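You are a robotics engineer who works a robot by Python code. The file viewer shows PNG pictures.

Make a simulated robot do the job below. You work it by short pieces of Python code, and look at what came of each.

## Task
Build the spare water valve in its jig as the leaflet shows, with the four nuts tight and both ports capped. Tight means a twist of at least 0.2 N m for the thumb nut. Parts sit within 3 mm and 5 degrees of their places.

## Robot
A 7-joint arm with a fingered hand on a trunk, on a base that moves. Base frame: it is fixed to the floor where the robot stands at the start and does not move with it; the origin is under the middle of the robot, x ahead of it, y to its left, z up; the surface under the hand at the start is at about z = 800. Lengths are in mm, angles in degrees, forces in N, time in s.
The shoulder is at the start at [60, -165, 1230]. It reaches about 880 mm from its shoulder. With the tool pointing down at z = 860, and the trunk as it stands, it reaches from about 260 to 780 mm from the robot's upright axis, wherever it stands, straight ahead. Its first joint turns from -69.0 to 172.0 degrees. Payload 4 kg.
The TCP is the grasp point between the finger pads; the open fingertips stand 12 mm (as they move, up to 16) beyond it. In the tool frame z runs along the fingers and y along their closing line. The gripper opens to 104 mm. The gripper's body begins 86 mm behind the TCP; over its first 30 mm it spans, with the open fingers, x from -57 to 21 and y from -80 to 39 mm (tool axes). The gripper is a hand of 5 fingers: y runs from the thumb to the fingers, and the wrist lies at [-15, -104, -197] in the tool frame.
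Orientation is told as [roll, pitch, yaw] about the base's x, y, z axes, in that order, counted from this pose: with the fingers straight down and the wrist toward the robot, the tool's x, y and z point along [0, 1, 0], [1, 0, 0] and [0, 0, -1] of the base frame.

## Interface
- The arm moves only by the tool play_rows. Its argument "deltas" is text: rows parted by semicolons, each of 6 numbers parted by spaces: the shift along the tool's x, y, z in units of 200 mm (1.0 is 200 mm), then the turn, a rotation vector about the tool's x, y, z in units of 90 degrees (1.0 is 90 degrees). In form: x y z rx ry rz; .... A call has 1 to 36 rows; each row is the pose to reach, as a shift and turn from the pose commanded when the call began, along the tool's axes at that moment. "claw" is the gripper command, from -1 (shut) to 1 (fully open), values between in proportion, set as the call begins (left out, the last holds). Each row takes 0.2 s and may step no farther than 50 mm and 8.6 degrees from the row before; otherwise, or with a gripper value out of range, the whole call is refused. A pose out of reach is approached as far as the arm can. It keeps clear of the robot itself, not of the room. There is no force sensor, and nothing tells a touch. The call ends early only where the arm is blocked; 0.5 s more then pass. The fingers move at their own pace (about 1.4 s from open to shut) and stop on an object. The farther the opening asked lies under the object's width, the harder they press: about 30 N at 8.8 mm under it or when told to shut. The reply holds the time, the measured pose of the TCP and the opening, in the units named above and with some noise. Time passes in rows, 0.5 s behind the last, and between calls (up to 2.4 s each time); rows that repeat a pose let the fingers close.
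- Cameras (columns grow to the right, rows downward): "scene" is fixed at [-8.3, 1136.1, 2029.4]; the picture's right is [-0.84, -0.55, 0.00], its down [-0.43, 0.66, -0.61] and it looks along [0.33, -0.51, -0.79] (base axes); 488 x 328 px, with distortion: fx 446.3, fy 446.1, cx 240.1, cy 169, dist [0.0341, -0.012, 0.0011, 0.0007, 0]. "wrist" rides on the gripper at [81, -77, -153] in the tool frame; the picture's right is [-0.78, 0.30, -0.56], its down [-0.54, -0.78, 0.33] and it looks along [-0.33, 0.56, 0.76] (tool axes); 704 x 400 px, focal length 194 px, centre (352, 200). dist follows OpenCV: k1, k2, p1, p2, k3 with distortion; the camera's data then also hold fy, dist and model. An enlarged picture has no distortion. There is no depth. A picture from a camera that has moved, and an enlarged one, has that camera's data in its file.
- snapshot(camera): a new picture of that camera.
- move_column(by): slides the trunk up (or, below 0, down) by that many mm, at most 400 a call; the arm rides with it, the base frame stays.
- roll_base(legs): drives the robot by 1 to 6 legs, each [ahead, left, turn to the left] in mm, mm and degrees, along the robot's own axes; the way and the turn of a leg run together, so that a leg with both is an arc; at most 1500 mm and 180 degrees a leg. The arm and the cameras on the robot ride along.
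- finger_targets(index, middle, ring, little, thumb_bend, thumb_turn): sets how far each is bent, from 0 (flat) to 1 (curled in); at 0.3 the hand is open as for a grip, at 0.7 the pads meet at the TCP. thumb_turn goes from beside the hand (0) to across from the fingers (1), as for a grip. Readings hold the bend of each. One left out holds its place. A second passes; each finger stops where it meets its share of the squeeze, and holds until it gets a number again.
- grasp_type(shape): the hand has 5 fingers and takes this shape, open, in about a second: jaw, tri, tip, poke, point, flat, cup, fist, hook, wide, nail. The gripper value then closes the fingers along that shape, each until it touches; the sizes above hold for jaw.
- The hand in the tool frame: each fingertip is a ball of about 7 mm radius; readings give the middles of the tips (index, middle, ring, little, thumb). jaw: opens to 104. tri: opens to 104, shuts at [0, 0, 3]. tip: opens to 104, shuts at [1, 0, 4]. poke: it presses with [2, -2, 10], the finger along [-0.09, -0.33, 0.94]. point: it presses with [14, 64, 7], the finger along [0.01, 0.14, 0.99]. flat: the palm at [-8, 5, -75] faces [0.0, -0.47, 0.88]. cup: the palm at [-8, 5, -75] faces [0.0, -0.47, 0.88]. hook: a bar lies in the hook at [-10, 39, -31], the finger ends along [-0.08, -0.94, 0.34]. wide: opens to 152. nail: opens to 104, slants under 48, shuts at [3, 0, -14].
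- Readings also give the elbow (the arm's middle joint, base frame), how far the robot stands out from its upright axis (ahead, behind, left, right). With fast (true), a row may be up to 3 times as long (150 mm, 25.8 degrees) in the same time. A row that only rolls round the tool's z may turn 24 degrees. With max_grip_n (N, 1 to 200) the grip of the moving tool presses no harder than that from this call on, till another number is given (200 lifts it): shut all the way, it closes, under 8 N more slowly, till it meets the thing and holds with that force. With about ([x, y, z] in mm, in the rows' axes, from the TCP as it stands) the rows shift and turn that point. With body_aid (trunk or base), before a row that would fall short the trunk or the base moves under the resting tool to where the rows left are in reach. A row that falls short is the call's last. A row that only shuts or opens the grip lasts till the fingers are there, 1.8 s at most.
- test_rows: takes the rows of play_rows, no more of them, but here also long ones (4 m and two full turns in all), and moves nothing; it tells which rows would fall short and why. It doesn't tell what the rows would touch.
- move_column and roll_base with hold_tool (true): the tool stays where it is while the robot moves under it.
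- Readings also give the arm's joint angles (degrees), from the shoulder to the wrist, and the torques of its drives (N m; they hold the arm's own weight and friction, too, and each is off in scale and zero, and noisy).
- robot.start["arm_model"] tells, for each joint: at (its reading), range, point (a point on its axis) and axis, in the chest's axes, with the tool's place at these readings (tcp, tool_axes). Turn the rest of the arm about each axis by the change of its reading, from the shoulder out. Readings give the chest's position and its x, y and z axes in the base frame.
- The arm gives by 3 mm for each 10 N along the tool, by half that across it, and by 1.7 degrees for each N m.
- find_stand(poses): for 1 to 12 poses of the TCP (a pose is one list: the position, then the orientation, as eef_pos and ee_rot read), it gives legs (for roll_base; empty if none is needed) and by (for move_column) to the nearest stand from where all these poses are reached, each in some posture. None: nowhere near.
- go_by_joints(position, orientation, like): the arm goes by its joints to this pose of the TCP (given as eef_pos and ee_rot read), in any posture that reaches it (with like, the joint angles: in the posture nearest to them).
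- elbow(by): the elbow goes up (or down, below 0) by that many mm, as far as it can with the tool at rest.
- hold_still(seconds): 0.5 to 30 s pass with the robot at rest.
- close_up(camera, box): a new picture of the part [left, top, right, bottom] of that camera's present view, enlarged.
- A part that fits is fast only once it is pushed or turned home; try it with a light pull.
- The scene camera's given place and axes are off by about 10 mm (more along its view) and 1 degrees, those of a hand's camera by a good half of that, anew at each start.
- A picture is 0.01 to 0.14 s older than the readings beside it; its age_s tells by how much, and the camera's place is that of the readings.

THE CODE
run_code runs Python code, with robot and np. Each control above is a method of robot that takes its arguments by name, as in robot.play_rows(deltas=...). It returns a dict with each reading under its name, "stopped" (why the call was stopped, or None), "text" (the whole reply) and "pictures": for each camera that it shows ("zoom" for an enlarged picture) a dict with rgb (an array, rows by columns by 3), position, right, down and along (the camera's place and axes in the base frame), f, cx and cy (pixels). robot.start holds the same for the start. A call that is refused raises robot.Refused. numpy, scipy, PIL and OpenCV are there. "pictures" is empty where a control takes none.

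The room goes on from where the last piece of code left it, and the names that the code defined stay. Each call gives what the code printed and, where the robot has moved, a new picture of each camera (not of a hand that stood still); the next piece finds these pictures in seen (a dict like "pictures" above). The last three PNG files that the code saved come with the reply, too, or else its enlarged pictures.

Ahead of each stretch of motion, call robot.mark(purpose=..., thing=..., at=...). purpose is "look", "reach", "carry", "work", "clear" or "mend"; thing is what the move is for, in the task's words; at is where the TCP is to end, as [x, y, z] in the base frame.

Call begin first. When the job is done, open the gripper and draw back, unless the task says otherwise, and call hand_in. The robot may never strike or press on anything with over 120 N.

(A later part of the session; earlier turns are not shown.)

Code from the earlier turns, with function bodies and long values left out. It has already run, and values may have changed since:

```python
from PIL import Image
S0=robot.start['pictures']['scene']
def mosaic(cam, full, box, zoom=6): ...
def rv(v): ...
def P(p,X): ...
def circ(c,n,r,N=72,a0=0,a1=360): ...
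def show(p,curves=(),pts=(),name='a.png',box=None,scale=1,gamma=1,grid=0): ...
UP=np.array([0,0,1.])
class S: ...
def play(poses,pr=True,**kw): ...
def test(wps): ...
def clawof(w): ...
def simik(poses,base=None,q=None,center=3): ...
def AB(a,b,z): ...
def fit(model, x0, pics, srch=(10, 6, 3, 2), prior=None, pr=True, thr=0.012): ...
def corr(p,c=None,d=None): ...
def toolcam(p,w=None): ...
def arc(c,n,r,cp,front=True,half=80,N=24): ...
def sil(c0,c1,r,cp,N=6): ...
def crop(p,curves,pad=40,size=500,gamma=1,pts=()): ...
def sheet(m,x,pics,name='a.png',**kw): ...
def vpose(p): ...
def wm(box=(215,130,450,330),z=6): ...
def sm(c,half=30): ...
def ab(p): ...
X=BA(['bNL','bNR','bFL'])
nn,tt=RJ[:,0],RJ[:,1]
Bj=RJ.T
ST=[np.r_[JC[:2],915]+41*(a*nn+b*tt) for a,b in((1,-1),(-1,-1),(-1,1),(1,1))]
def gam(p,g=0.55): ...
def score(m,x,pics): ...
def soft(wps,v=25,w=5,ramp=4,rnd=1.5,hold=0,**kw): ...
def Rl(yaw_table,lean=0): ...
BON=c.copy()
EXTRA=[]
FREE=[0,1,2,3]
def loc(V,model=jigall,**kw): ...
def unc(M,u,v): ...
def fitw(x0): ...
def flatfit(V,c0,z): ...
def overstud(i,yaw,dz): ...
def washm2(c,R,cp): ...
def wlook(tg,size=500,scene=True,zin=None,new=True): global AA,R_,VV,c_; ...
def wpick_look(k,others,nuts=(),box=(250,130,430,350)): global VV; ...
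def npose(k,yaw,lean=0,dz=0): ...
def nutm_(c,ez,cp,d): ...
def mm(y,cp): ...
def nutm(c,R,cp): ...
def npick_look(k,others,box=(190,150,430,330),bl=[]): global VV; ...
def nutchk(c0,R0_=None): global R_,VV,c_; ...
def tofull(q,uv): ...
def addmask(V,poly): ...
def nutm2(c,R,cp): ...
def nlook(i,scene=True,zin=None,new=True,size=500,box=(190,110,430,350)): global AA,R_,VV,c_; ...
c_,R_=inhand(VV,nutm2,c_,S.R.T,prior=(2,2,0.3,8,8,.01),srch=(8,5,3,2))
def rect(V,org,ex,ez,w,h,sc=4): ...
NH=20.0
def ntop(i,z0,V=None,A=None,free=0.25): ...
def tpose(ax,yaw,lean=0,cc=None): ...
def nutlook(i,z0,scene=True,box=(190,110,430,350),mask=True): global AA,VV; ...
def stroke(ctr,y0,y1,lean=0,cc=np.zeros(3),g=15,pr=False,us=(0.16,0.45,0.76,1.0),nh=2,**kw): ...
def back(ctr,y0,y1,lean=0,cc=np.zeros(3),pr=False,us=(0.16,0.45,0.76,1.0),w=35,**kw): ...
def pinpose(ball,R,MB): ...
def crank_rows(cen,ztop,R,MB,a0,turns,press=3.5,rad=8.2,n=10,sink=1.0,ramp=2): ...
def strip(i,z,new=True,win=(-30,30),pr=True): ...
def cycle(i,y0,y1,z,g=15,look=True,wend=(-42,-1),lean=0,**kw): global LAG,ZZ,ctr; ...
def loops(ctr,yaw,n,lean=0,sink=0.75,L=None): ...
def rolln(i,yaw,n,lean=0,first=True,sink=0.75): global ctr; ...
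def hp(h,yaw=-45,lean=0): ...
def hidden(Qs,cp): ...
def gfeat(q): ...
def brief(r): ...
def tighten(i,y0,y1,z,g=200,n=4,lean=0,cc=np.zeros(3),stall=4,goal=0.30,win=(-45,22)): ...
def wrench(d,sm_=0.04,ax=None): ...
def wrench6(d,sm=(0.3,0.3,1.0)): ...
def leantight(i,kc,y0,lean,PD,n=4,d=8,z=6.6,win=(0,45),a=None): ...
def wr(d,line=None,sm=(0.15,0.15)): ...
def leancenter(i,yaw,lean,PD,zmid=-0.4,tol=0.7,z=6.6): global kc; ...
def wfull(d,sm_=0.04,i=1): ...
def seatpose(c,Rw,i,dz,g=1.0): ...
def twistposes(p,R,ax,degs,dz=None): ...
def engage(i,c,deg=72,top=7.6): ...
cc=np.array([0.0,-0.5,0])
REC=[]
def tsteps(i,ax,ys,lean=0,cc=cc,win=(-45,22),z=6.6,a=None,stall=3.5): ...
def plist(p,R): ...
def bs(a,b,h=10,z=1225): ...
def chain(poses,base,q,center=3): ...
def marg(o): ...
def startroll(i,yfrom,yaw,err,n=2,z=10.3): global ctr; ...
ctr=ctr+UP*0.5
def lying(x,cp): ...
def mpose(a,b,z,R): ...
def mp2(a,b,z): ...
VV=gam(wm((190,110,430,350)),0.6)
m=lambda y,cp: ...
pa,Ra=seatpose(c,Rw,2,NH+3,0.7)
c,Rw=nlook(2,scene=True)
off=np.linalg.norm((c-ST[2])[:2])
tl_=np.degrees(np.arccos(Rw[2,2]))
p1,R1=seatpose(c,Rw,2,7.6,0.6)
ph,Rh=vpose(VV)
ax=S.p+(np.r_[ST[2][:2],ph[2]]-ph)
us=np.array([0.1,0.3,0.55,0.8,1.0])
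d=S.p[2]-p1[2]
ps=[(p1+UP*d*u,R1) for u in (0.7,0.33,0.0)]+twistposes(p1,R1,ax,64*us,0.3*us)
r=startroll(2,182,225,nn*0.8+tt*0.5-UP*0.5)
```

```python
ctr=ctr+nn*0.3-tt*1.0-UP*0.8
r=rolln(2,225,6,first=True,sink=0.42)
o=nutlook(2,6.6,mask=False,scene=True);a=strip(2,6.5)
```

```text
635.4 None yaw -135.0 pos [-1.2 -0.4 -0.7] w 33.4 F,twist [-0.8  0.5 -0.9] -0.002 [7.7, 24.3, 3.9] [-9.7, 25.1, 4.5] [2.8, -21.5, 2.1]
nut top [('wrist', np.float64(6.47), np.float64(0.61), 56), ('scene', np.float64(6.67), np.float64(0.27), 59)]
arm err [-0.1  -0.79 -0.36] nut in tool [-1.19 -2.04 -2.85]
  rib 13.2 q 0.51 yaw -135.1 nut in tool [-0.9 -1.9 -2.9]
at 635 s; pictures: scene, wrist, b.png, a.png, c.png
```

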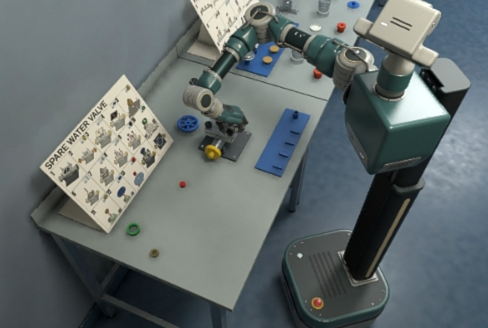

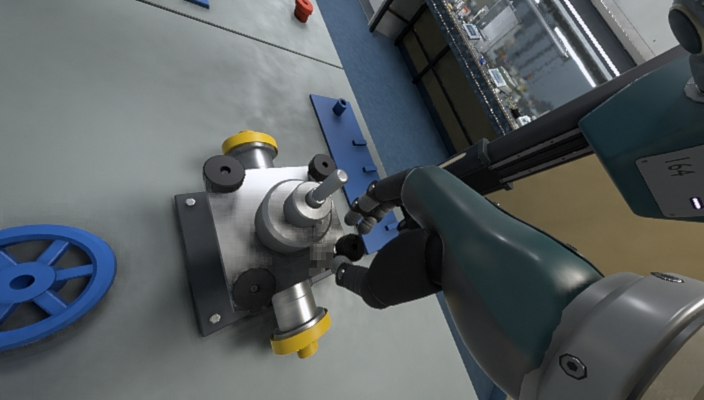

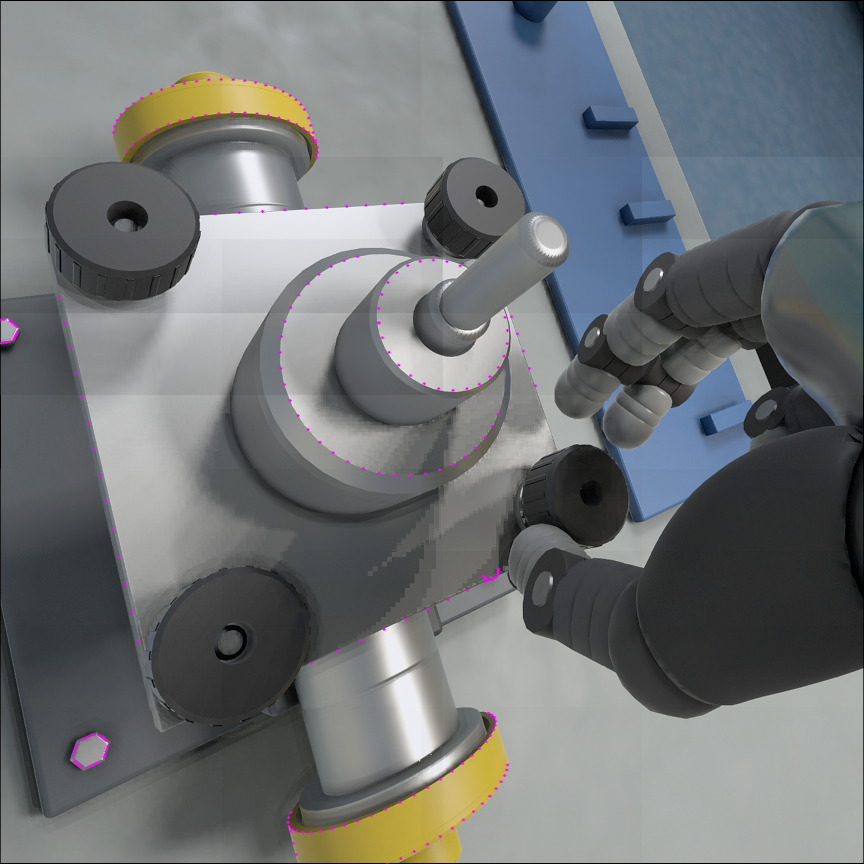

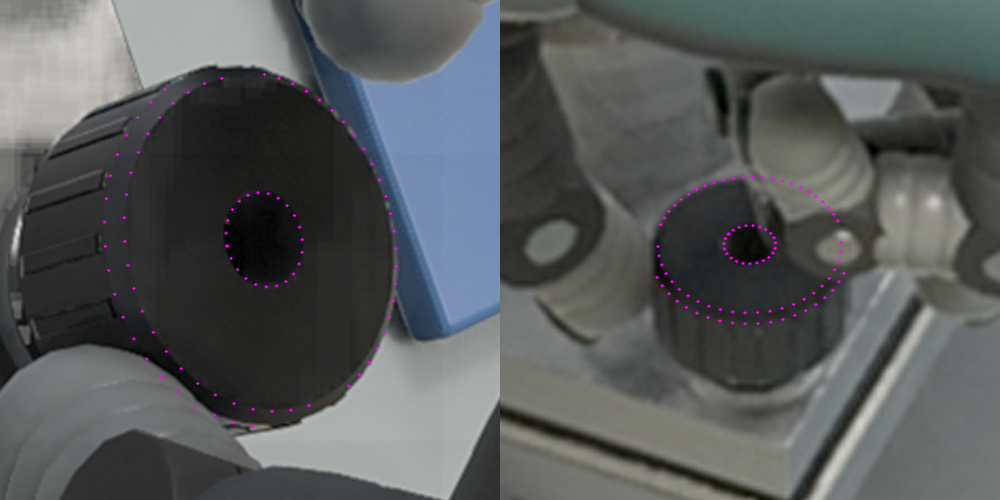

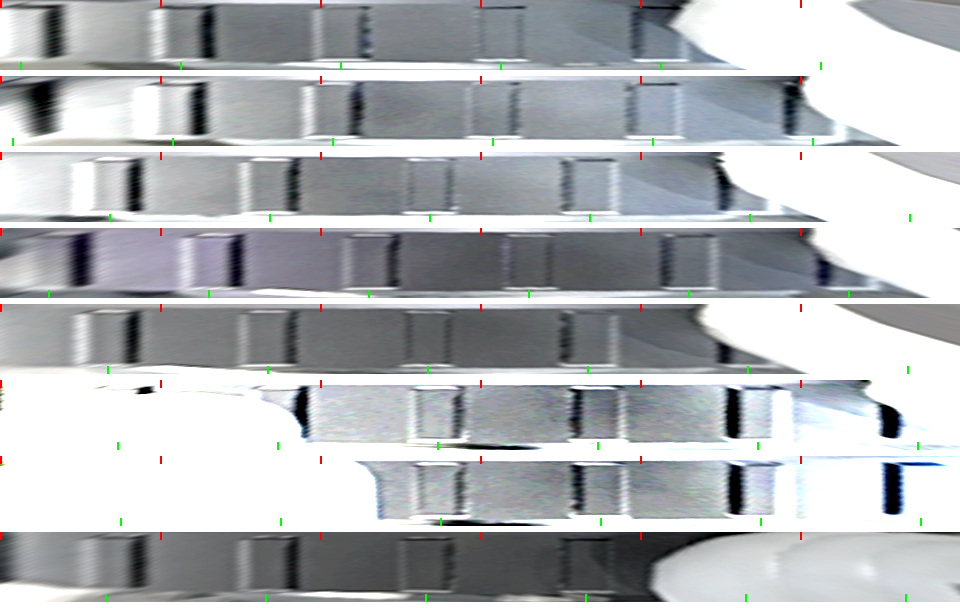

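```python
ph,Rh=vpose(VV);ctr=S.p+(np.r_[ST[2][:2],915+6.5-2.6]-ph)
robot.mark(purpose='work',thing='thumb nut',at=[float(v) for v in ctr])
ps=[tpose(ctr,y,0,cc) for y in (-129,-118,-109)];test(ps)
r=play(ps,pr=False);brief(r);print(r['joint angles']);a=strip(2,6.5)
o=nutlook(2,6.5,mask=False,scene=False);ph,Rh=vpose(VV);e=np.r_[ST[2][:2],915+6.5]-(ph+Rh@np.array([-0.3,-0.5,-2.6]));print(Bj@e)
if np.linalg.norm(e)<3: ctr=ctr+0.8*e
r=play([tpose(ctr,-109,0,cc)]*6,claw=-1,max_grip_n=25,pr=False);brief(r);b=strip(2,6.5,win=(-45,22));print('closing turned',(a-b+10)%20-10)
r=tsteps(2,ctr,[-121,-133,-145,-157],a=b,z=6.5)
```

```text
every row is in reach

636.5 None yaw -109.1 pos [-0.9 -0.6  0.3] w 33.9 F,twist [ 0.1  0.  -0.2] 0.054 [7.7, 24.3, 3.9] [-9.7, 25.1, 4.5] [-0.8, -25.5, 2.9]
[87.3, 59.9, -105.5, 108.2, 93.1, -109.3, -162.9]
  rib 12.5 q 0.72 yaw -109.2 nut in tool [ 0.6  0.5 -3.2]
nut top [('wrist', np.float64(6.89), np.float64(0.21), 70)]
arm err [-0.38  0.19 -0.71] nut in tool [ 0.6   0.34 -3.34]
[ 0.57 -1.08  0.36]
638.2 None yaw -109.1 pos [-0.5 -0.4 -0.4] w 14.4 F,twist [-2.2 -0.4  1.4] -0.006 [8.9, 13.2, 4.0] [-10.7, 14.4, 3.3] [0.3, -16.9, 2.9]
  rib 12.4 q 0.66 yaw -109.1 nut in tool [-0.3 -0.7 -4. ]
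closing turned 0.09999999999999964
639.0 None yaw -120.9 pos [ 0.  -1.1 -0.2] w 13.0 F,twist [-0.5  0.7  0. ] 0.081 [8.4, 12.5, 4.1] [-7.7, 15.2, 3.3] [-2.5, -17.0, 3.4]
  rib 11.0 q 0.67 yaw -121.0 nut in tool [-1.4 -0.2 -2.7]
   hand 12.0 nut 1.4 total 1.4
640.1 None yaw -132.9 pos [ 0.3 -1.2 -1.1] w 13.8 F,twist [-0.1  1.8 -1.8] 0.073 [8.4, 12.5, 4.1] [-9.3, 13.8, 4.4] [-1.7, -17.1, 3.4]
  rib 15.9 q 0.73 yaw -133.0 nut in tool [-1.5 -0.2 -3.5]
   hand 12 nut 15.1 total 16.5
640.8 None yaw -145.0 pos [ 0.4 -1.5 -0.9] w 13.8 F,twist [ 1.5  2.9 -0.1] 0.222 [8.4, 12.5, 4.1] [-9.3, 13.8, 4.4] [-3.3, -15.7, 4.0]
  rib 7.1 q 0.74 yaw -145.0 nut in tool [-2.4  0.7 -1.9]
   hand 12 nut 8.8 total 25.3
641.6 None yaw -156.8 pos [ 0.1 -1.5 -1. ] w 13.9 F,twist [ 1.1  3.4 -0.1] 0.26 [8.4, 12.5, 4.1] [-9.3, 13.8, 4.4] [-1.9, -15.9, 3.3]
  rib 16.1 q 0.74 yaw -156.8 nut in tool [-1.8  0.5 -2.2]
   hand 12 nut 11.0 total 36.3
at 642 s; pictures: scene, wrist, b.png, a.png, c.png
```

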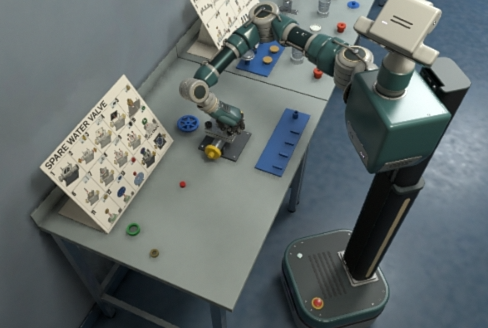

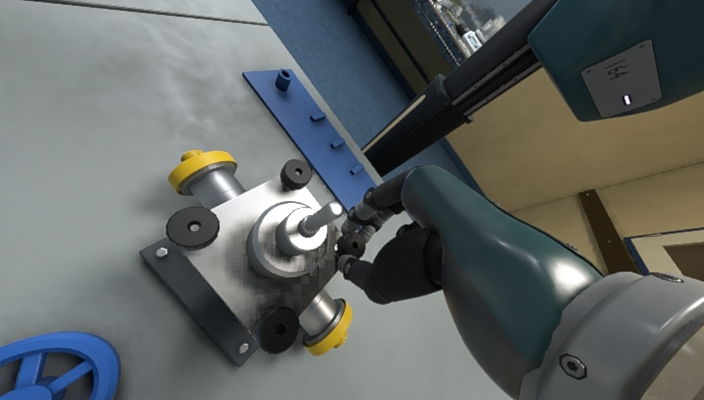

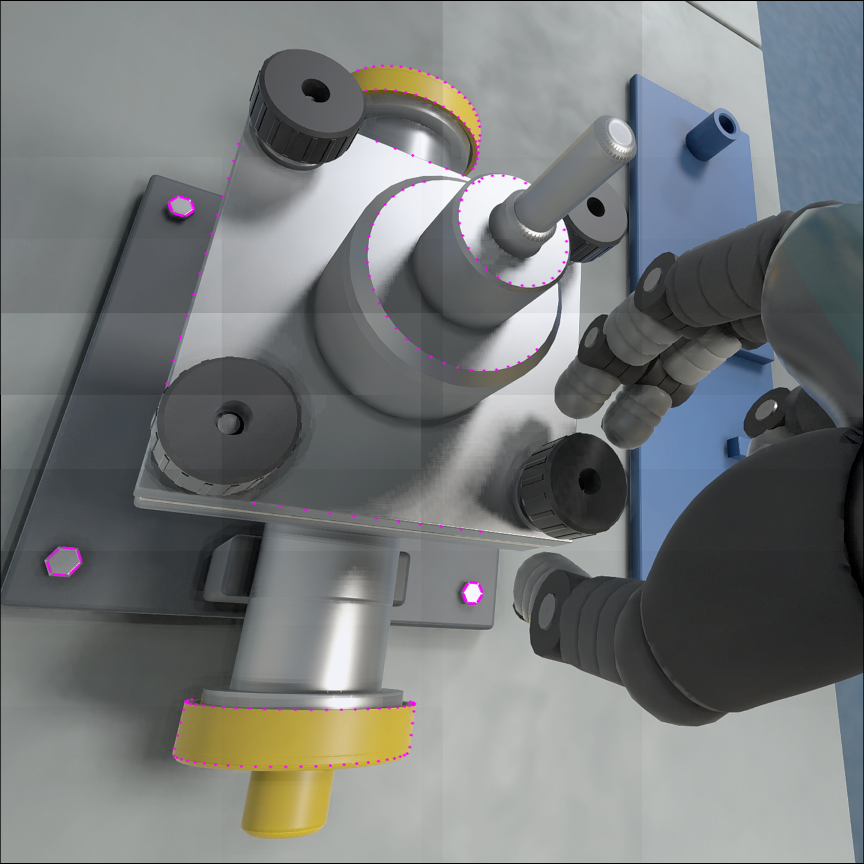

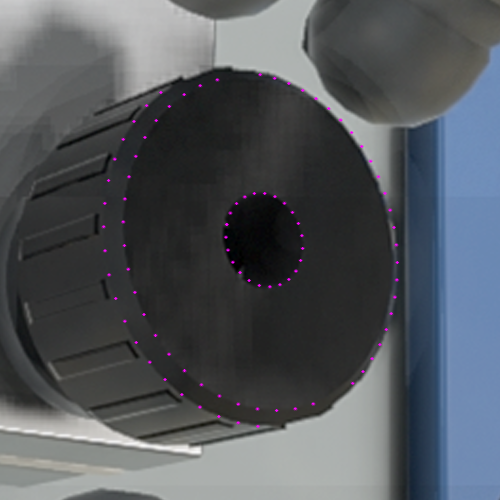

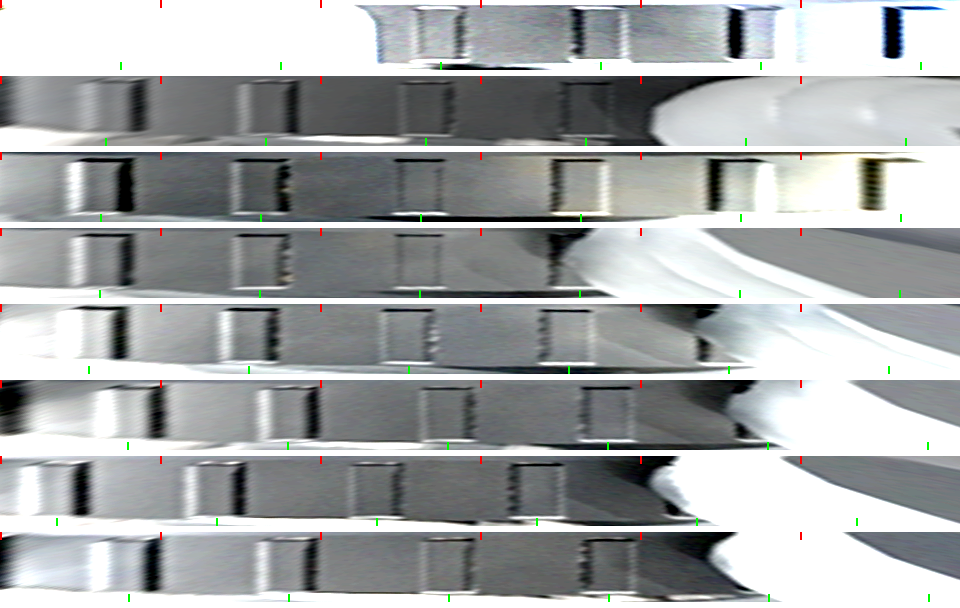

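```python
r=tsteps(2,ctr,[-169],a=16.1,z=6.5,stall=3,win=(0,28));b=(16.1-REC[-1][3])%20
if REC[-1][3]>3 and r['gripper_width']>11.5: r=tsteps(2,ctr,[-180],a=b,z=6.5,stall=3,win=(-50,-12))
```

```text
642.3 None yaw -168.7 pos [-1.2 -2.1 -1.8] w 13.8 F,twist [ 2.8  5.3 -0.9] 0.328 [8.4, 12.5, 4.1] [-10.7, 14.9, 3.6] [-3.8, -15.4, 2.1]
  rib 9.1 q 0.78 yaw -168.9 nut in tool [-1.8  0.2 -2.8]
   hand 12.0 nut 7.0 total 7.0
643.1 None yaw -179.6 pos [-1.6 -2.3 -1.8] w 13.4 F,twist [ 2.   3.3 -0.2] 0.299 [8.4, 12.5, 4.1] [-10.7, 14.9, 3.6] [-3.8, -15.4, 2.1]
  rib 1.2 q 0.72 yaw -179.8 nut in tool [-1.6  0.1 -3. ]
   hand 11.0 nut 7.9 total 7.9
at 643 s; pictures: scene, wrist, c.png
```

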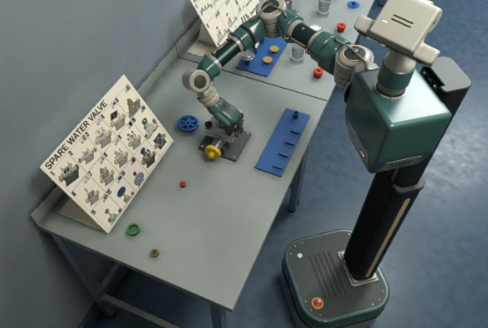

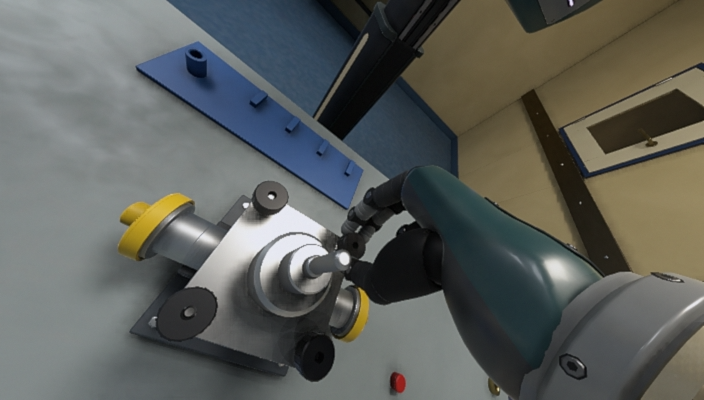

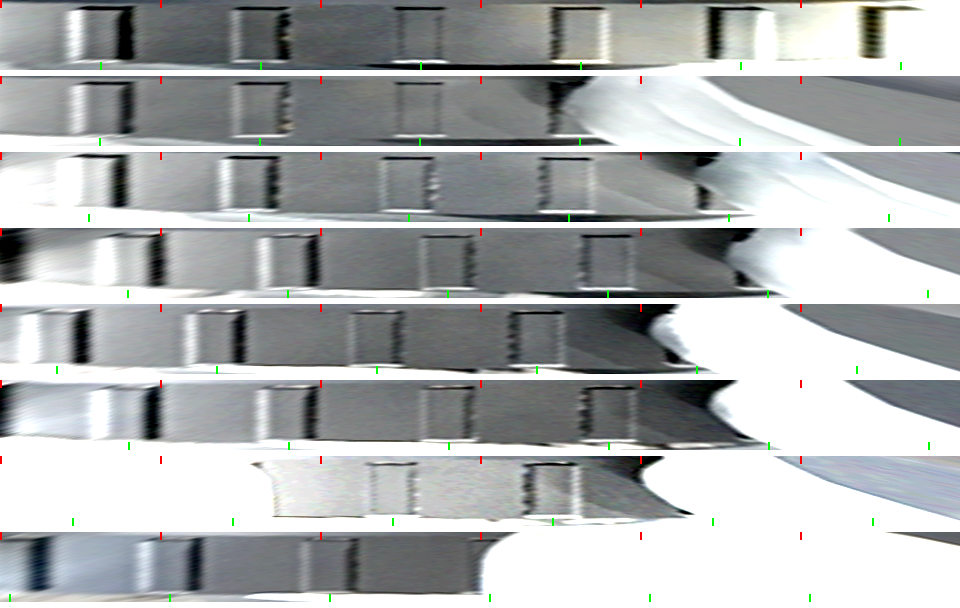

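```python
ims=[]
for k in ('green','collar','red','wheel'):
    A=gam(sm(X[k]),0.7);u,v=P(A,X[k])[0];h=70 if k!='wheel' else 110
    im=Image.fromarray(A['rgb']).crop((int(u-h),int(v-h),int(u+h),int(v+h))).resize((420,420),Image.BICUBIC);ims.append(np.array(im));globals()['A_'+k]=A
Image.fromarray(np.vstack([np.hstack(ims[:2]),np.hstack(ims[2:])])).save('a.png')
A=mosaic('scene',S0,[80,130,180,235]);Image.fromarray(A['rgb']).resize((A['rgb'].shape[1]*2,A['rgb'].shape[0]*2),Image.BICUBIC).save('b.png')
import glob;print([f for f in sorted(glob.glob('*.png')) if not f[0].isdigit()])
```

```text
['a.png', 'b.png', 'c.png', 'd.png']
at 643 s; pictures: a.png, b.png
```

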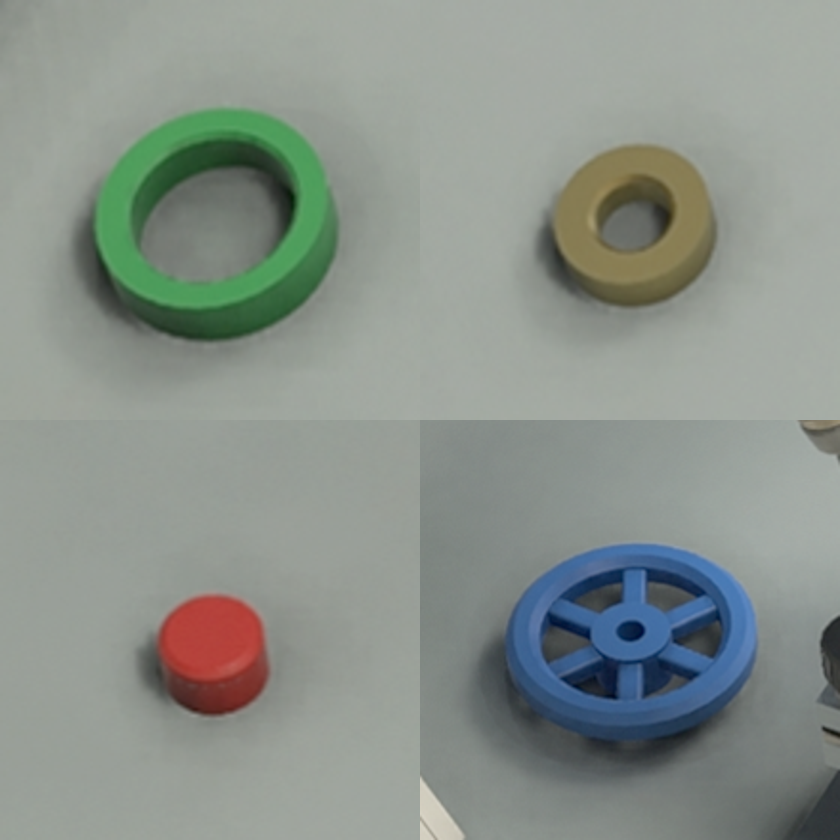

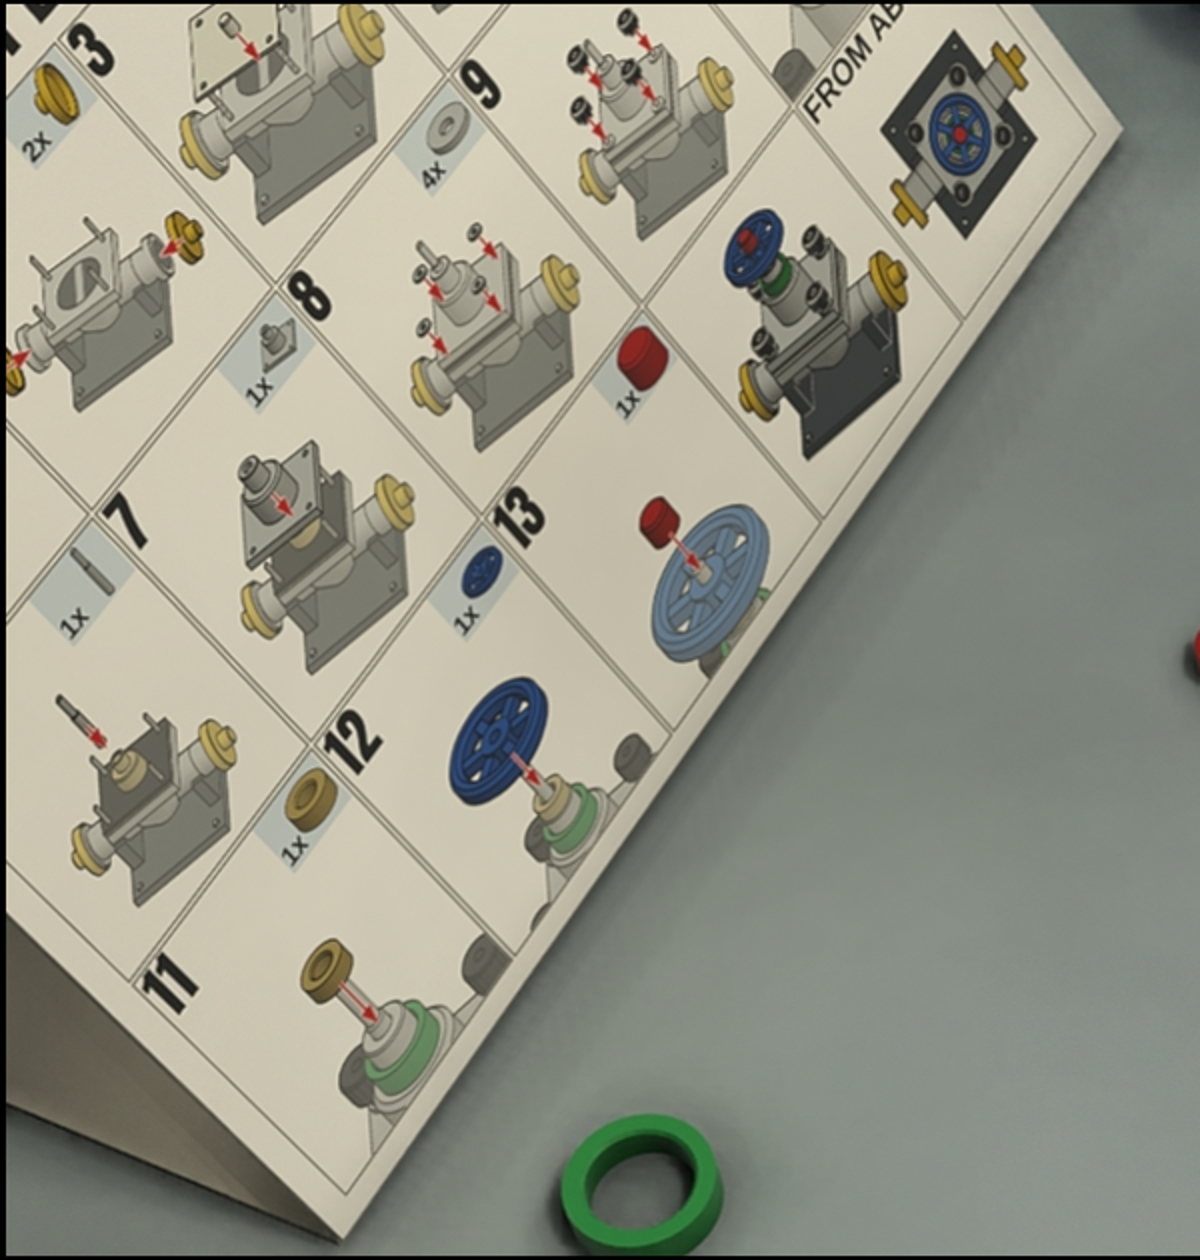

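```python
TZ=800.3
def bush(x,cp,hole=True):
    c=np.r_[x[:2],TZ+x[2]];b=np.r_[x[:2],TZ]
    out=[arc(c-UP*0.3,UP,x[3]-0.2,cp,False,80,24),arc(c-UP*0.4,UP,x[3]-0.3,cp,True,70,20),arc(b+UP*0.3,UP,x[3],cp,True,75,24)]+sil(c-UP*1,b+UP*1,x[3],cp,5)
    if hole: out+=[arc(c-UP*0.3,UP,x[4]+0.2,cp,True,75,16),arc(b+UP*0.3,UP,x[4],cp,False,45,12)]
    return out
DIM={};ims=[]
for k,x0,hole in (('green',[10.3,20,14.3],True),('collar',[8.7,12.5,6.2],True),('red',[12.5,9,0],False)):
    A=globals()['A_'+k];m=lambda x,cp:bush(x,cp,hole)
    x=fit(m,np.r_[X[k][:2],x0],[A],srch=(10,6,3,2),prior=(4,4,3,3,3));DIM[k]=x;ims.append(crop(A,m(x,corr(A)['position']),size=400,pad=10));print(k,ab(np.r_[x[:2],0]))
Image.fromarray(np.hstack(ims)).save('a.png')
```

```text
fit [659.66 734.34  11.84  20.17  14.64] med 0.1 n 96
green [779. 606.   0.]
fit [551.6  759.52   8.9   13.17   6.97] med 0.16 n 88
collar [677. 650.   0.]
fit [639.19 511.55  11.84   9.94   0.  ] med 0.08 n 72
red [720. 390.   0.]
at 643 s; pictures: a.png
```

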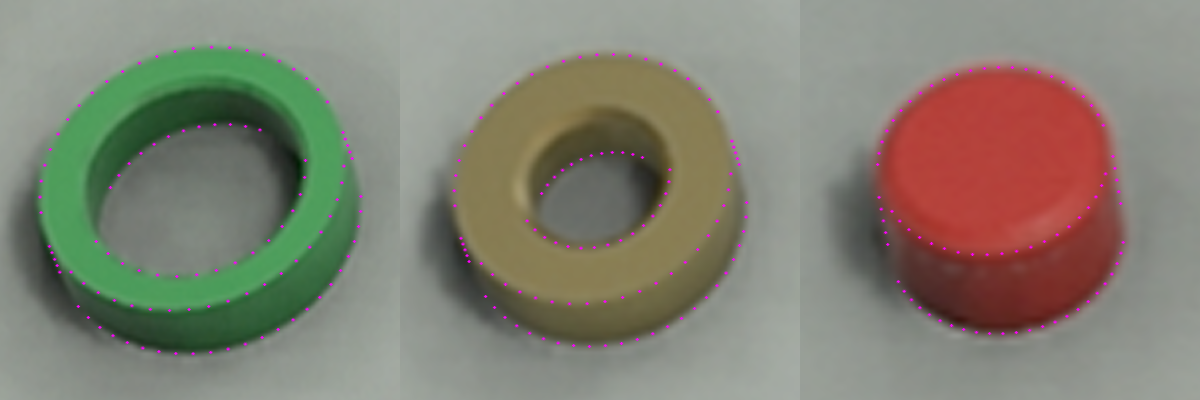

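```python
X['green']=np.r_[DIM['green'][:2],TZ+12];X['collar']=np.r_[DIM['collar'][:2],TZ+9];X['red']=np.r_[DIM['red'][:2],TZ+12.5]
Rg=Rl(55);pg=X['green']-Rg@np.array([-0.3,-0.5,-0.3])
pc=S.p.copy()
wps=[(pc+UP*32+tt*4,Rl(181)),(AB(622,265,965),Rl(168)),(AB(700,450,925),Rl(105)),(pg+UP*70-tt*15,Rl(62)),(pg+UP*32,Rg)]
test(wps+[(pg,Rg)]);simik(wps[2:]+[(pg,Rg)])
robot.mark(purpose='clear',thing='thumb nut',at=[float(v) for v in wps[0][0]])
r=play([(S.p,S.R)]*2,claw=clawof(40),pr=False);brief(r)
NLph=strip(2,6.5,win=(-50,-12))
FREE.remove(2);EXTRA.append((ST[2][:2],13,901,922));wrench.i=None
Image.fromarray(S.w['rgb']).save('a.png')
```

```text
every row is in reach

[609. 567. 925.] [  0.   0. 115.] [ 83.  48. -98.  81. 114. -48. -47.] 0.0 0.0
[662. 720. 882.] [ 0.  0. 72.] [  82.   21. -106.   49.   93.  -34.    7.] 0.0 0.0
[660. 735. 844.] [ 0.  0. 65.] [  77.   16. -104.   42.   84.  -33.   17.] 0.0 0.0
[660. 735. 812.] [ 0.  0. 65.] [ 72.  13. -99.  35.  83. -32.  11.] 0.0 0.0
644.8 None yaw -179.9 pos [-1.5 -2.   0.4] w 40.1 F,twist [ 0.  -0.1 -0.2] 0.014 [9.1, 26.7, 3.8] [-8.4, 26.5, 3.9] [0.1, -27.9, 3.0]
  rib 2.3 q 0.72 yaw -180.2 nut in tool [-0.3 -0.3 -3.1]
at 645 s; pictures: scene, wrist, c.png, a.png
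```

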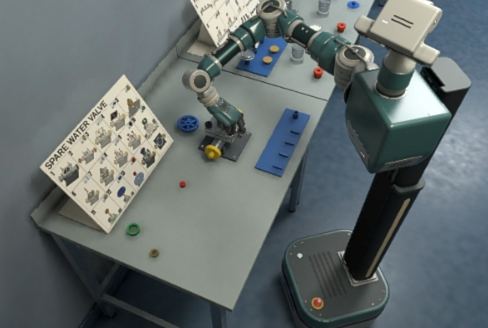

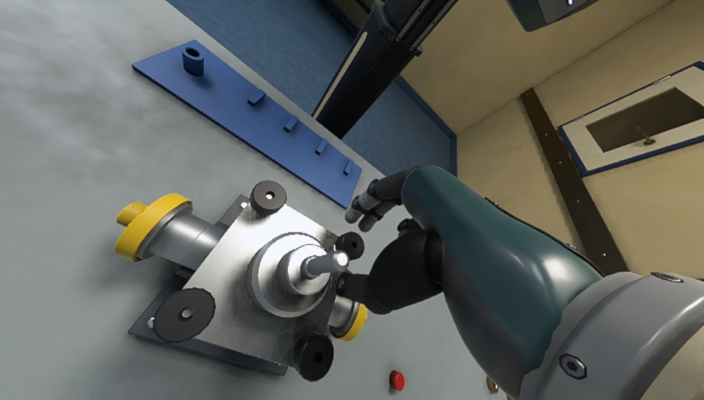

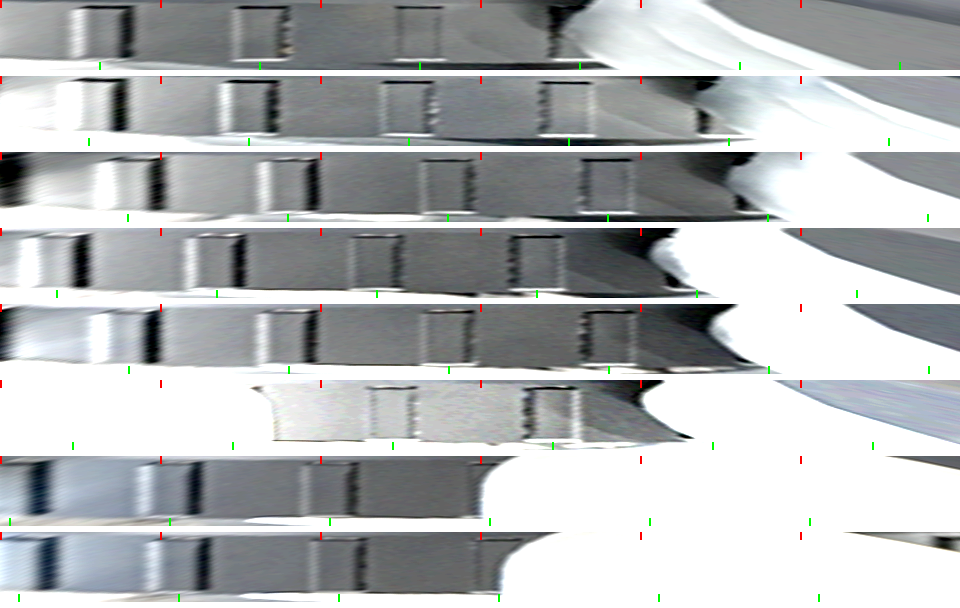

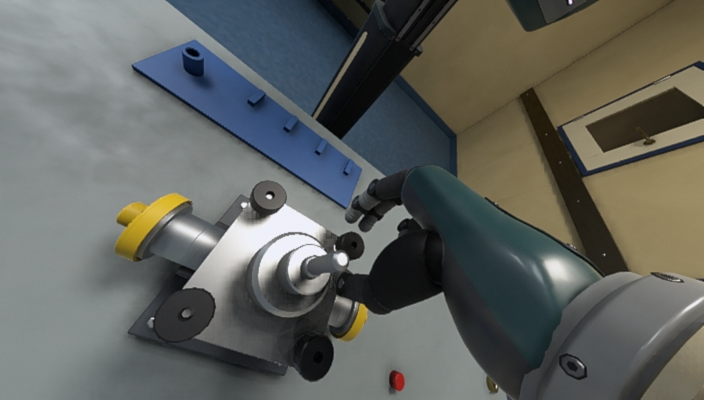

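```python
robot.mark(purpose='reach',thing='green ring',at=[float(v) for v in pg])
r=soft(wps,v=42,w=7.5,ramp=3,rnd=1.2,pr=False,claw=clawof(56));brief(r);print(r['joint angles'])
def bushm(c,R,cp,ro,ri,h,ch=0.7):
    ez=R[:,2];b=c-ez*h
    return [arc(c-ez*0.25,ez,ro-0.25,cp,False,75,24),arc(c,ez,ro-ch,cp,True,75,24),arc(b+ez*0.4,ez,ro-0.1,cp,True,70,24),arc(c-ez*0.3,ez,ri+0.3,cp,True,70,20),arc(c,ez,ri+ch,cp,False,70,20),arc(b+ez*0.4,ez,ri+0.1,cp,False,40,12)]+sil(c-ez*1,b+ez*1,ro,cp,5)
VV=gam(wm((240,160,420,320)),0.7)
m=lambda y,cp:bushm(np.r_[y[:2],TZ+y[2]],np.eye(3),cp,y[3],y[4],y[2])
y=fit(m,np.r_[X['green'][:2],12,20,14.5],[VV],srch=(24,14,8,4,2),prior=(4,4,1,1,1));print(Bj@np.r_[y[:2]-X['green'][:2],0])
sheet(m,y,[VV],'a.png',size=700,pad=60)
```

```text
649.5 None yaw 55.2 pos [-1.2 -0.5 -1.6] w 54.5 F,twist [ 0.8 -0.  -0.4] 0.051 [9.0, 34.7, 4.5] [-8.2, 35.2, 4.1] [0.2, -35.4, 3.3]
[83.1, 14.2, -119.7, 44.1, 95.8, -27.6, 19.7]
fit [655.91 733.18  18.89  18.46  16.17] med 0.46 n 40
[-3.9  -0.47  0.  ]
at 649 s; pictures: scene, wrist, a.png
```

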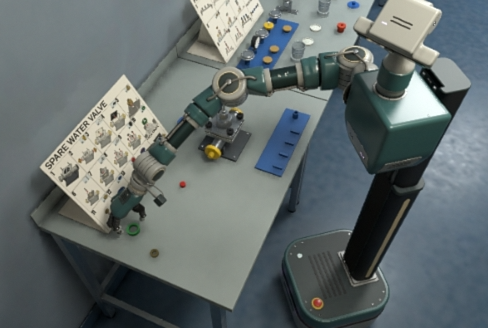

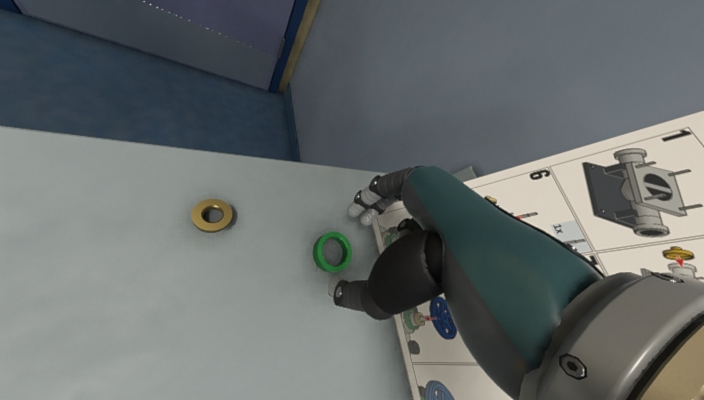

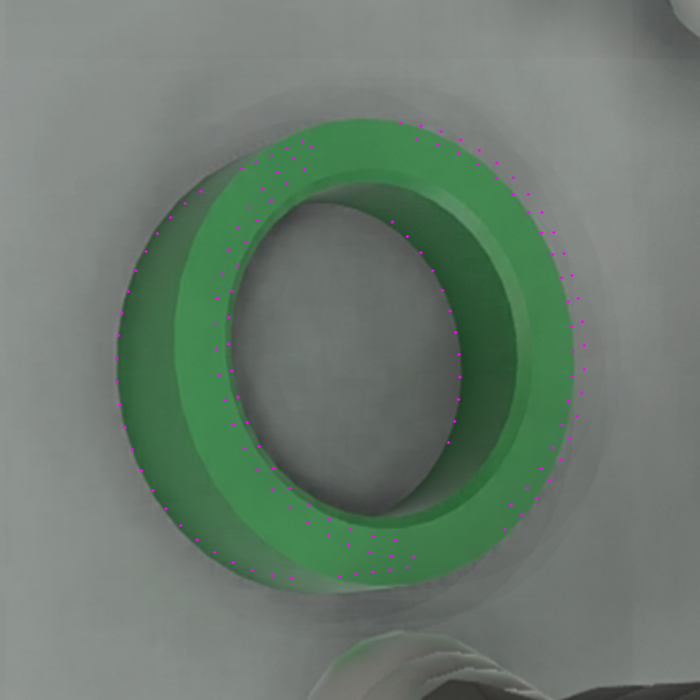

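```python
def bushm(c,R,cp,ro,ri,h,ch=1.2):
    ez=R[:,2];b=c-ez*h
    return [circ(c,ez,ro,48),arc(b,ez,ro,cp,True,70,24),circ(c,ez,ri+ch,40),arc(c-ez*ch,ez,ri,cp,False,65,16),arc(b+ez*ch,ez,ri,cp,False,45,12)]+sil(c-ez*1,b+ez*1,ro,cp,4)
def gridfit(m,y0,V,rng_=5,st=2.5,srch=(6,4,2),prior=None):
    res=[]
    for dx in np.arange(-rng_,rng_+.1,st):
        for dy in np.arange(-rng_,rng_+.1,st):
            y=np.array(y0,float);y[:2]+=(dx,dy);y=fit(m,y,V,srch=srch,prior=prior,pr=False);res.append((score(m,y,V),y))
    return max(res,key=lambda t:t[0])
m=lambda y,cp:bushm(np.r_[y[:2],TZ+12],np.eye(3),cp,20,14.4,12)
sc,y=gridfit(m,X['green'][:2],[VV],rng_=4,st=1.3,prior=(3,3));print(sc,Bj@np.r_[y-X['green'][:2],0])
m=lambda y,cp:bushm(np.r_[y[:2],TZ+y[2]],np.eye(3),cp,y[3],y[4],y[2])
y=fit(m,np.r_[y,12,20,14.4],[VV],srch=(5,3,2),prior=(2,2,1,1,1));yg=y
im1=crop(VV,m(y,corr(VV)['position']),size=600,pad=40)
Vc=gam(wm((170,185,260,250)),0.7)
m2=lambda y,cp:bushm(np.r_[y[:2],TZ+9],np.eye(3),cp,13,6.5,9)
sc,y2=gridfit(m2,X['collar'][:2],[Vc],rng_=4,st=1.3,prior=(3,3));print(sc,Bj@np.r_[y2-X['collar'][:2],0])
y2=fit(m,np.r_[y2,9,13,6.5],[Vc],srch=(5,3,2),prior=(2,2,1,1,1));yc=y2
Image.fromarray(np.hstack([im1,crop(Vc,m(y2,corr(Vc)['position']),size=600,pad=40)])).save('a.png')
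ph,Rh=vpose(VV);print('ring top in tool',Rh.T@(np.r_[yg[:2],TZ+yg[2]]-ph),'arm err',Bj@(ph-S.p))
```

```text
0.41503129951520795 [-2.09 -0.54  0.  ]
fit [657.67 733.44  11.9   19.91  14.14] med 0.14 n 120
0.41657214104571527 [-1.56 -0.62  0.  ]
fit [550.14 758.74   8.76  12.99   6.18] med 0.2 n 117
ring top in tool [-0.06 -1.18 29.47] arm err [-1.32 -0.04 -2.34]
at 649 s; pictures: a.png
```

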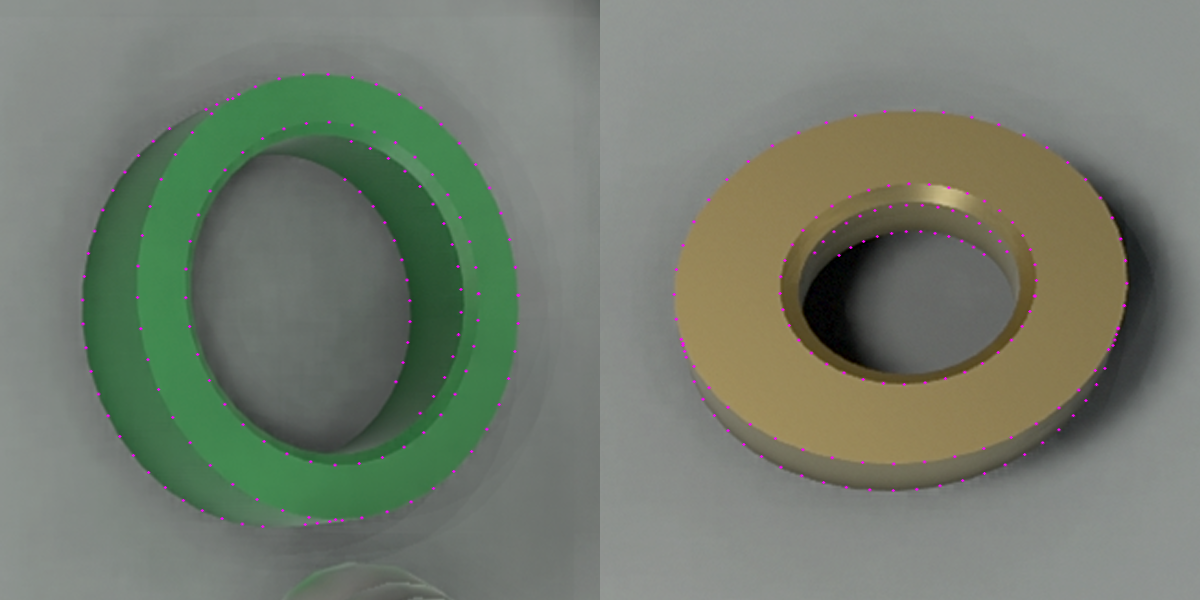

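```python
RING=(20,14.2,12);COLL=(13,6.2,9)
X['green'][:2]=yg[:2];X['collar'][:2]=yc[:2]
p1=S.p-UP*30.0+Rg[:,1]*(-0.6)+Rg[:,0]*0.3
r=soft([(p1,Rg)],v=10,ramp=3,pr=False);brief(r)
def bushchk(D,c0,R0_=None,prior=(2,2,2,6,6,.01),box=(290,185,420,305),srch=(10,6,3,2),grid=0):
    global c_,R_,VV
    VV=gam(wm(box),0.7);R0_=S.R.T if R0_ is None else R0_;mod=lambda c,R,cp:bushm(c,R,cp,*D)
    T=toolcam(VV);m=lambda x,cp:mod(x[:3],rv(x[3:6])@R0_,cp);res=[]
    for d in ([(0,0)] if not grid else [(a_,b_) for a_ in (-grid,0,grid) for b_ in (-grid,0,grid)]):
        x=fit(m,np.r_[c0+np.r_[d,0],0,0,0],[T],srch=srch,prior=prior,pr=False);res.append((score(m,x,[T]),x,fit.med,fit.n))
    sc,x,md,n=max(res,key=lambda t:t[0]);c_,R_=x[:3],rv(x[3:6])@R0_
    print('in hand',c_,'tilt',np.degrees(Bj@S.R@R_[:,2])[:2],'score',round(sc,2),round(md,2),n)
    Image.fromarray(crop(T,m(x,T['position']),size=700,pad=50,gamma=0.85)).save('a.png')
bushchk(RING,np.array([-0.3,-0.5,0.3]),prior=(2,2,2,.5,.5,.01),grid=1.2)
```

```text
652.1 None yaw 54.9 pos [-1.2 -0.3 -1.8] w 56.6 F,twist [ 0.7 -0.  -0.7] -0.02 [9.0, 34.7, 4.5] [-8.6, 34.1, 3.2] [0.2, -35.4, 3.3]
in hand [-0.92 -0.66  0.22] tilt [-0.34 -0.01] score 0.62 0.16 111
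at 652 s; pictures: scene, wrist, a.png
```

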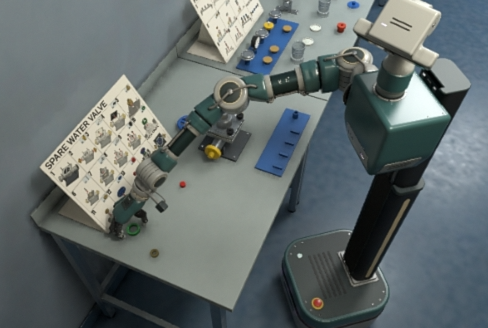

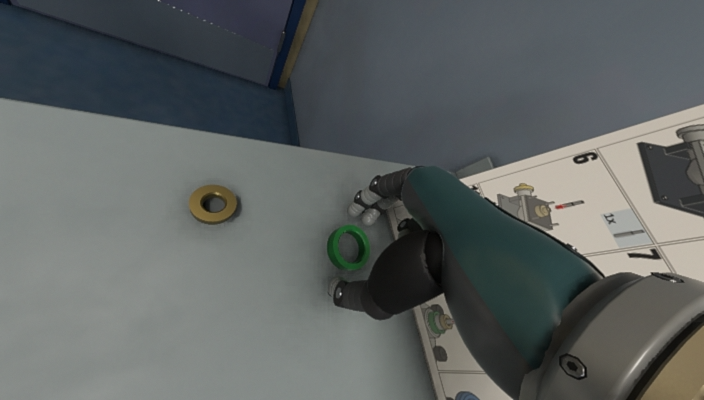

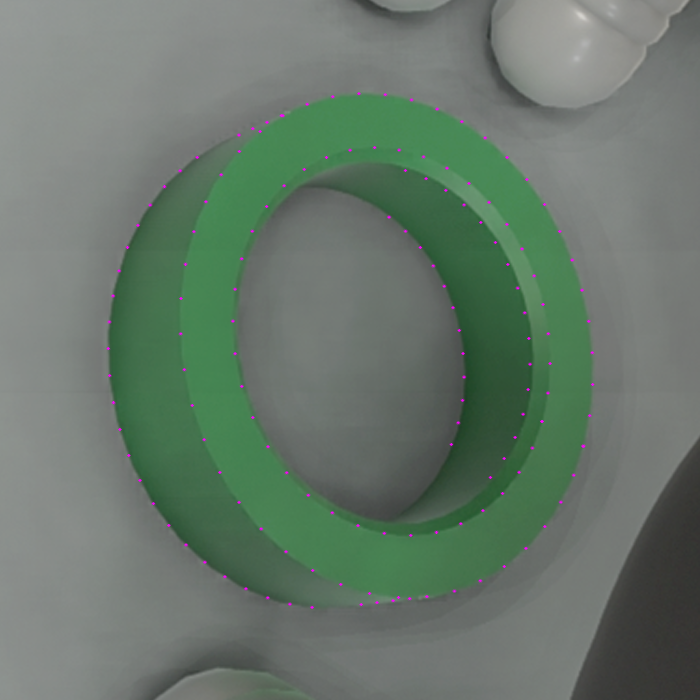

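```python
r=play([(S.p-UP*0.7,S.R)]*7,claw=-1,max_grip_n=10,pr=False);brief(r)
bushchk(RING,c_,prior=(2,2,1,4,4,.01),grid=1.2)
if 25<r['gripper_width']<38 and np.degrees(np.arccos(abs(R_[2,2])))<4:
    robot.mark(purpose='carry',thing='green ring',at=[float(BON[0]),float(BON[1]),944.0])
    r=soft([(S.p+UP*28,S.R)],v=10,ramp=2,pr=False);brief(r)
    bushchk(RING,c_,R_,prior=(2,2,1,4,4,.01),grid=1.2)
```

```text
654.6 None yaw 54.9 pos [-1.3 -0.3 -1.1] w 31.6 F,twist [-0.3 -0.1 -0.5] -0.011 [8.7, 21.8, 3.6] [-7.5, 22.3, 4.2] [-0.6, -25.9, 3.5]
in hand [-0.88 -1.21  0.32] tilt [-0.52  0.32] score 0.53 0.16 104
656.1 None yaw 54.9 pos [ 0.9 -0.3 -1.2] w 31.6 F,twist [-0.1 -0.   0.4] 0.029 [8.7, 21.8, 3.6] [-7.5, 22.3, 4.2] [-0.6, -25.9, 3.5]
in hand [-0.85 -1.24  0.36] tilt [-1.09  0.67] score 0.49 0.13 95
at 656 s; pictures: scene, wrist, a.png
```

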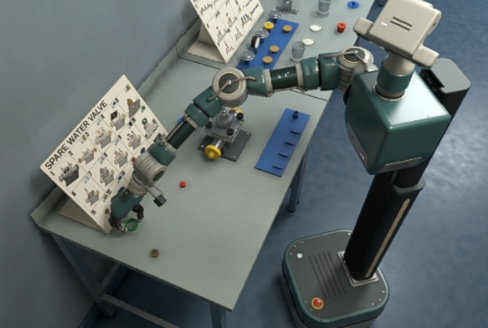

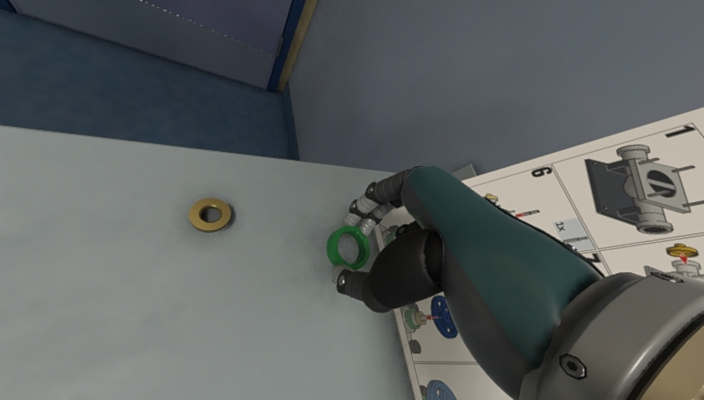

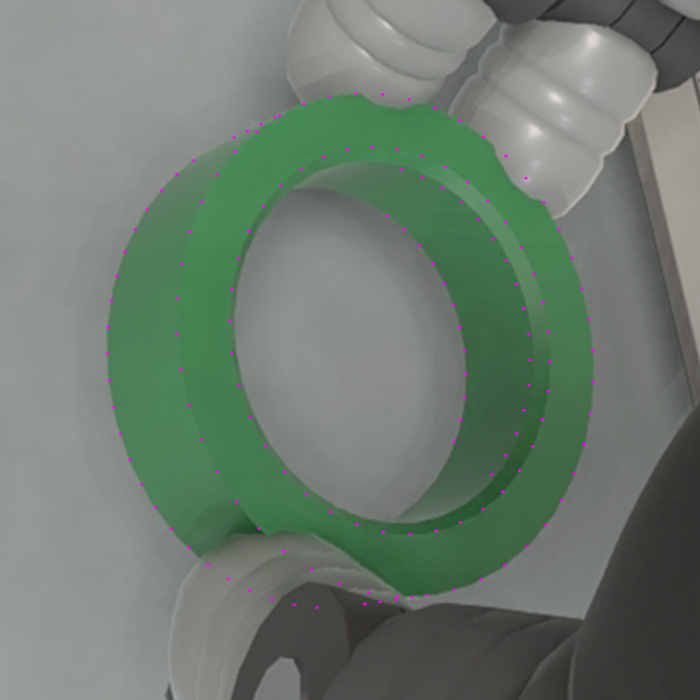

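```python
def overaxis(yaw,ztop): R=Rl(yaw);return (np.r_[BON[:2],ztop]-R@c_,R)
pa,Ra=overaxis(50,1010)
wps=[(S.p+UP*40-nn*8-tt*15,S.R),(AB(715,400,985),Rl(53)),(pa+UP*12+tt*45,Ra),(pa,Ra)]
test(wps+[overaxis(50,974),overaxis(50,940)]);simik([wps[-1],overaxis(50,944)])
r=soft(wps,v=38,w=6,ramp=3,rnd=1.2,pr=False);brief(r);print(r['joint angles'])
bushchk(RING,c_,R_,prior=(2,2,1,4,4,.01),grid=1.2)
V=gam(wm((190,130,430,350)),0.65);cv=loc(V);ph,Rh=vpose(V);print('arm err',Bj@(ph-S.p),'ring top vs axis',Bj@(ph+Rh@c_-np.r_[BON[:2],989.3]))
show(V,cv+[circ(np.r_[BON[:2],989.3],UP,3.3,20)],name='b.png',scale=0.6)
```

```text
every row is in reach

[ 633.  272. 1010.] [ 0.  0. 60.] [ 126.  109. -123.  126.   77.  -62.    9.] 0.0 0.0
[633. 272. 944.] [ 0.  0. 60.] [ 109.  105. -122.  124.   70.  -45.   13.] 0.0 0.0
660.3 None yaw 50.1 pos [-0.5  1.9 -1.8] w 31.5 F,twist [ 0.7  0.1 -0.1] 0.006 [8.7, 21.8, 3.6] [-7.5, 22.3, 4.2] [-0.6, -25.9, 3.5]
[120.3, 107.0, -118.0, 127.8, 76.4, -59.9, 12.4]
in hand [-1.11 -1.26  0.14] tilt [-0.88  0.83] score 0.53 0.17 93
locate [ 0.66 -0.04  0.1   0.02 -0.03  0.02] med 0.19 n 157
arm err [ 1.61  2.15 -1.24] ring top vs axis [ 1.79  1.96 19.67]
at 660 s; pictures: scene, wrist, a.png, b.png
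```

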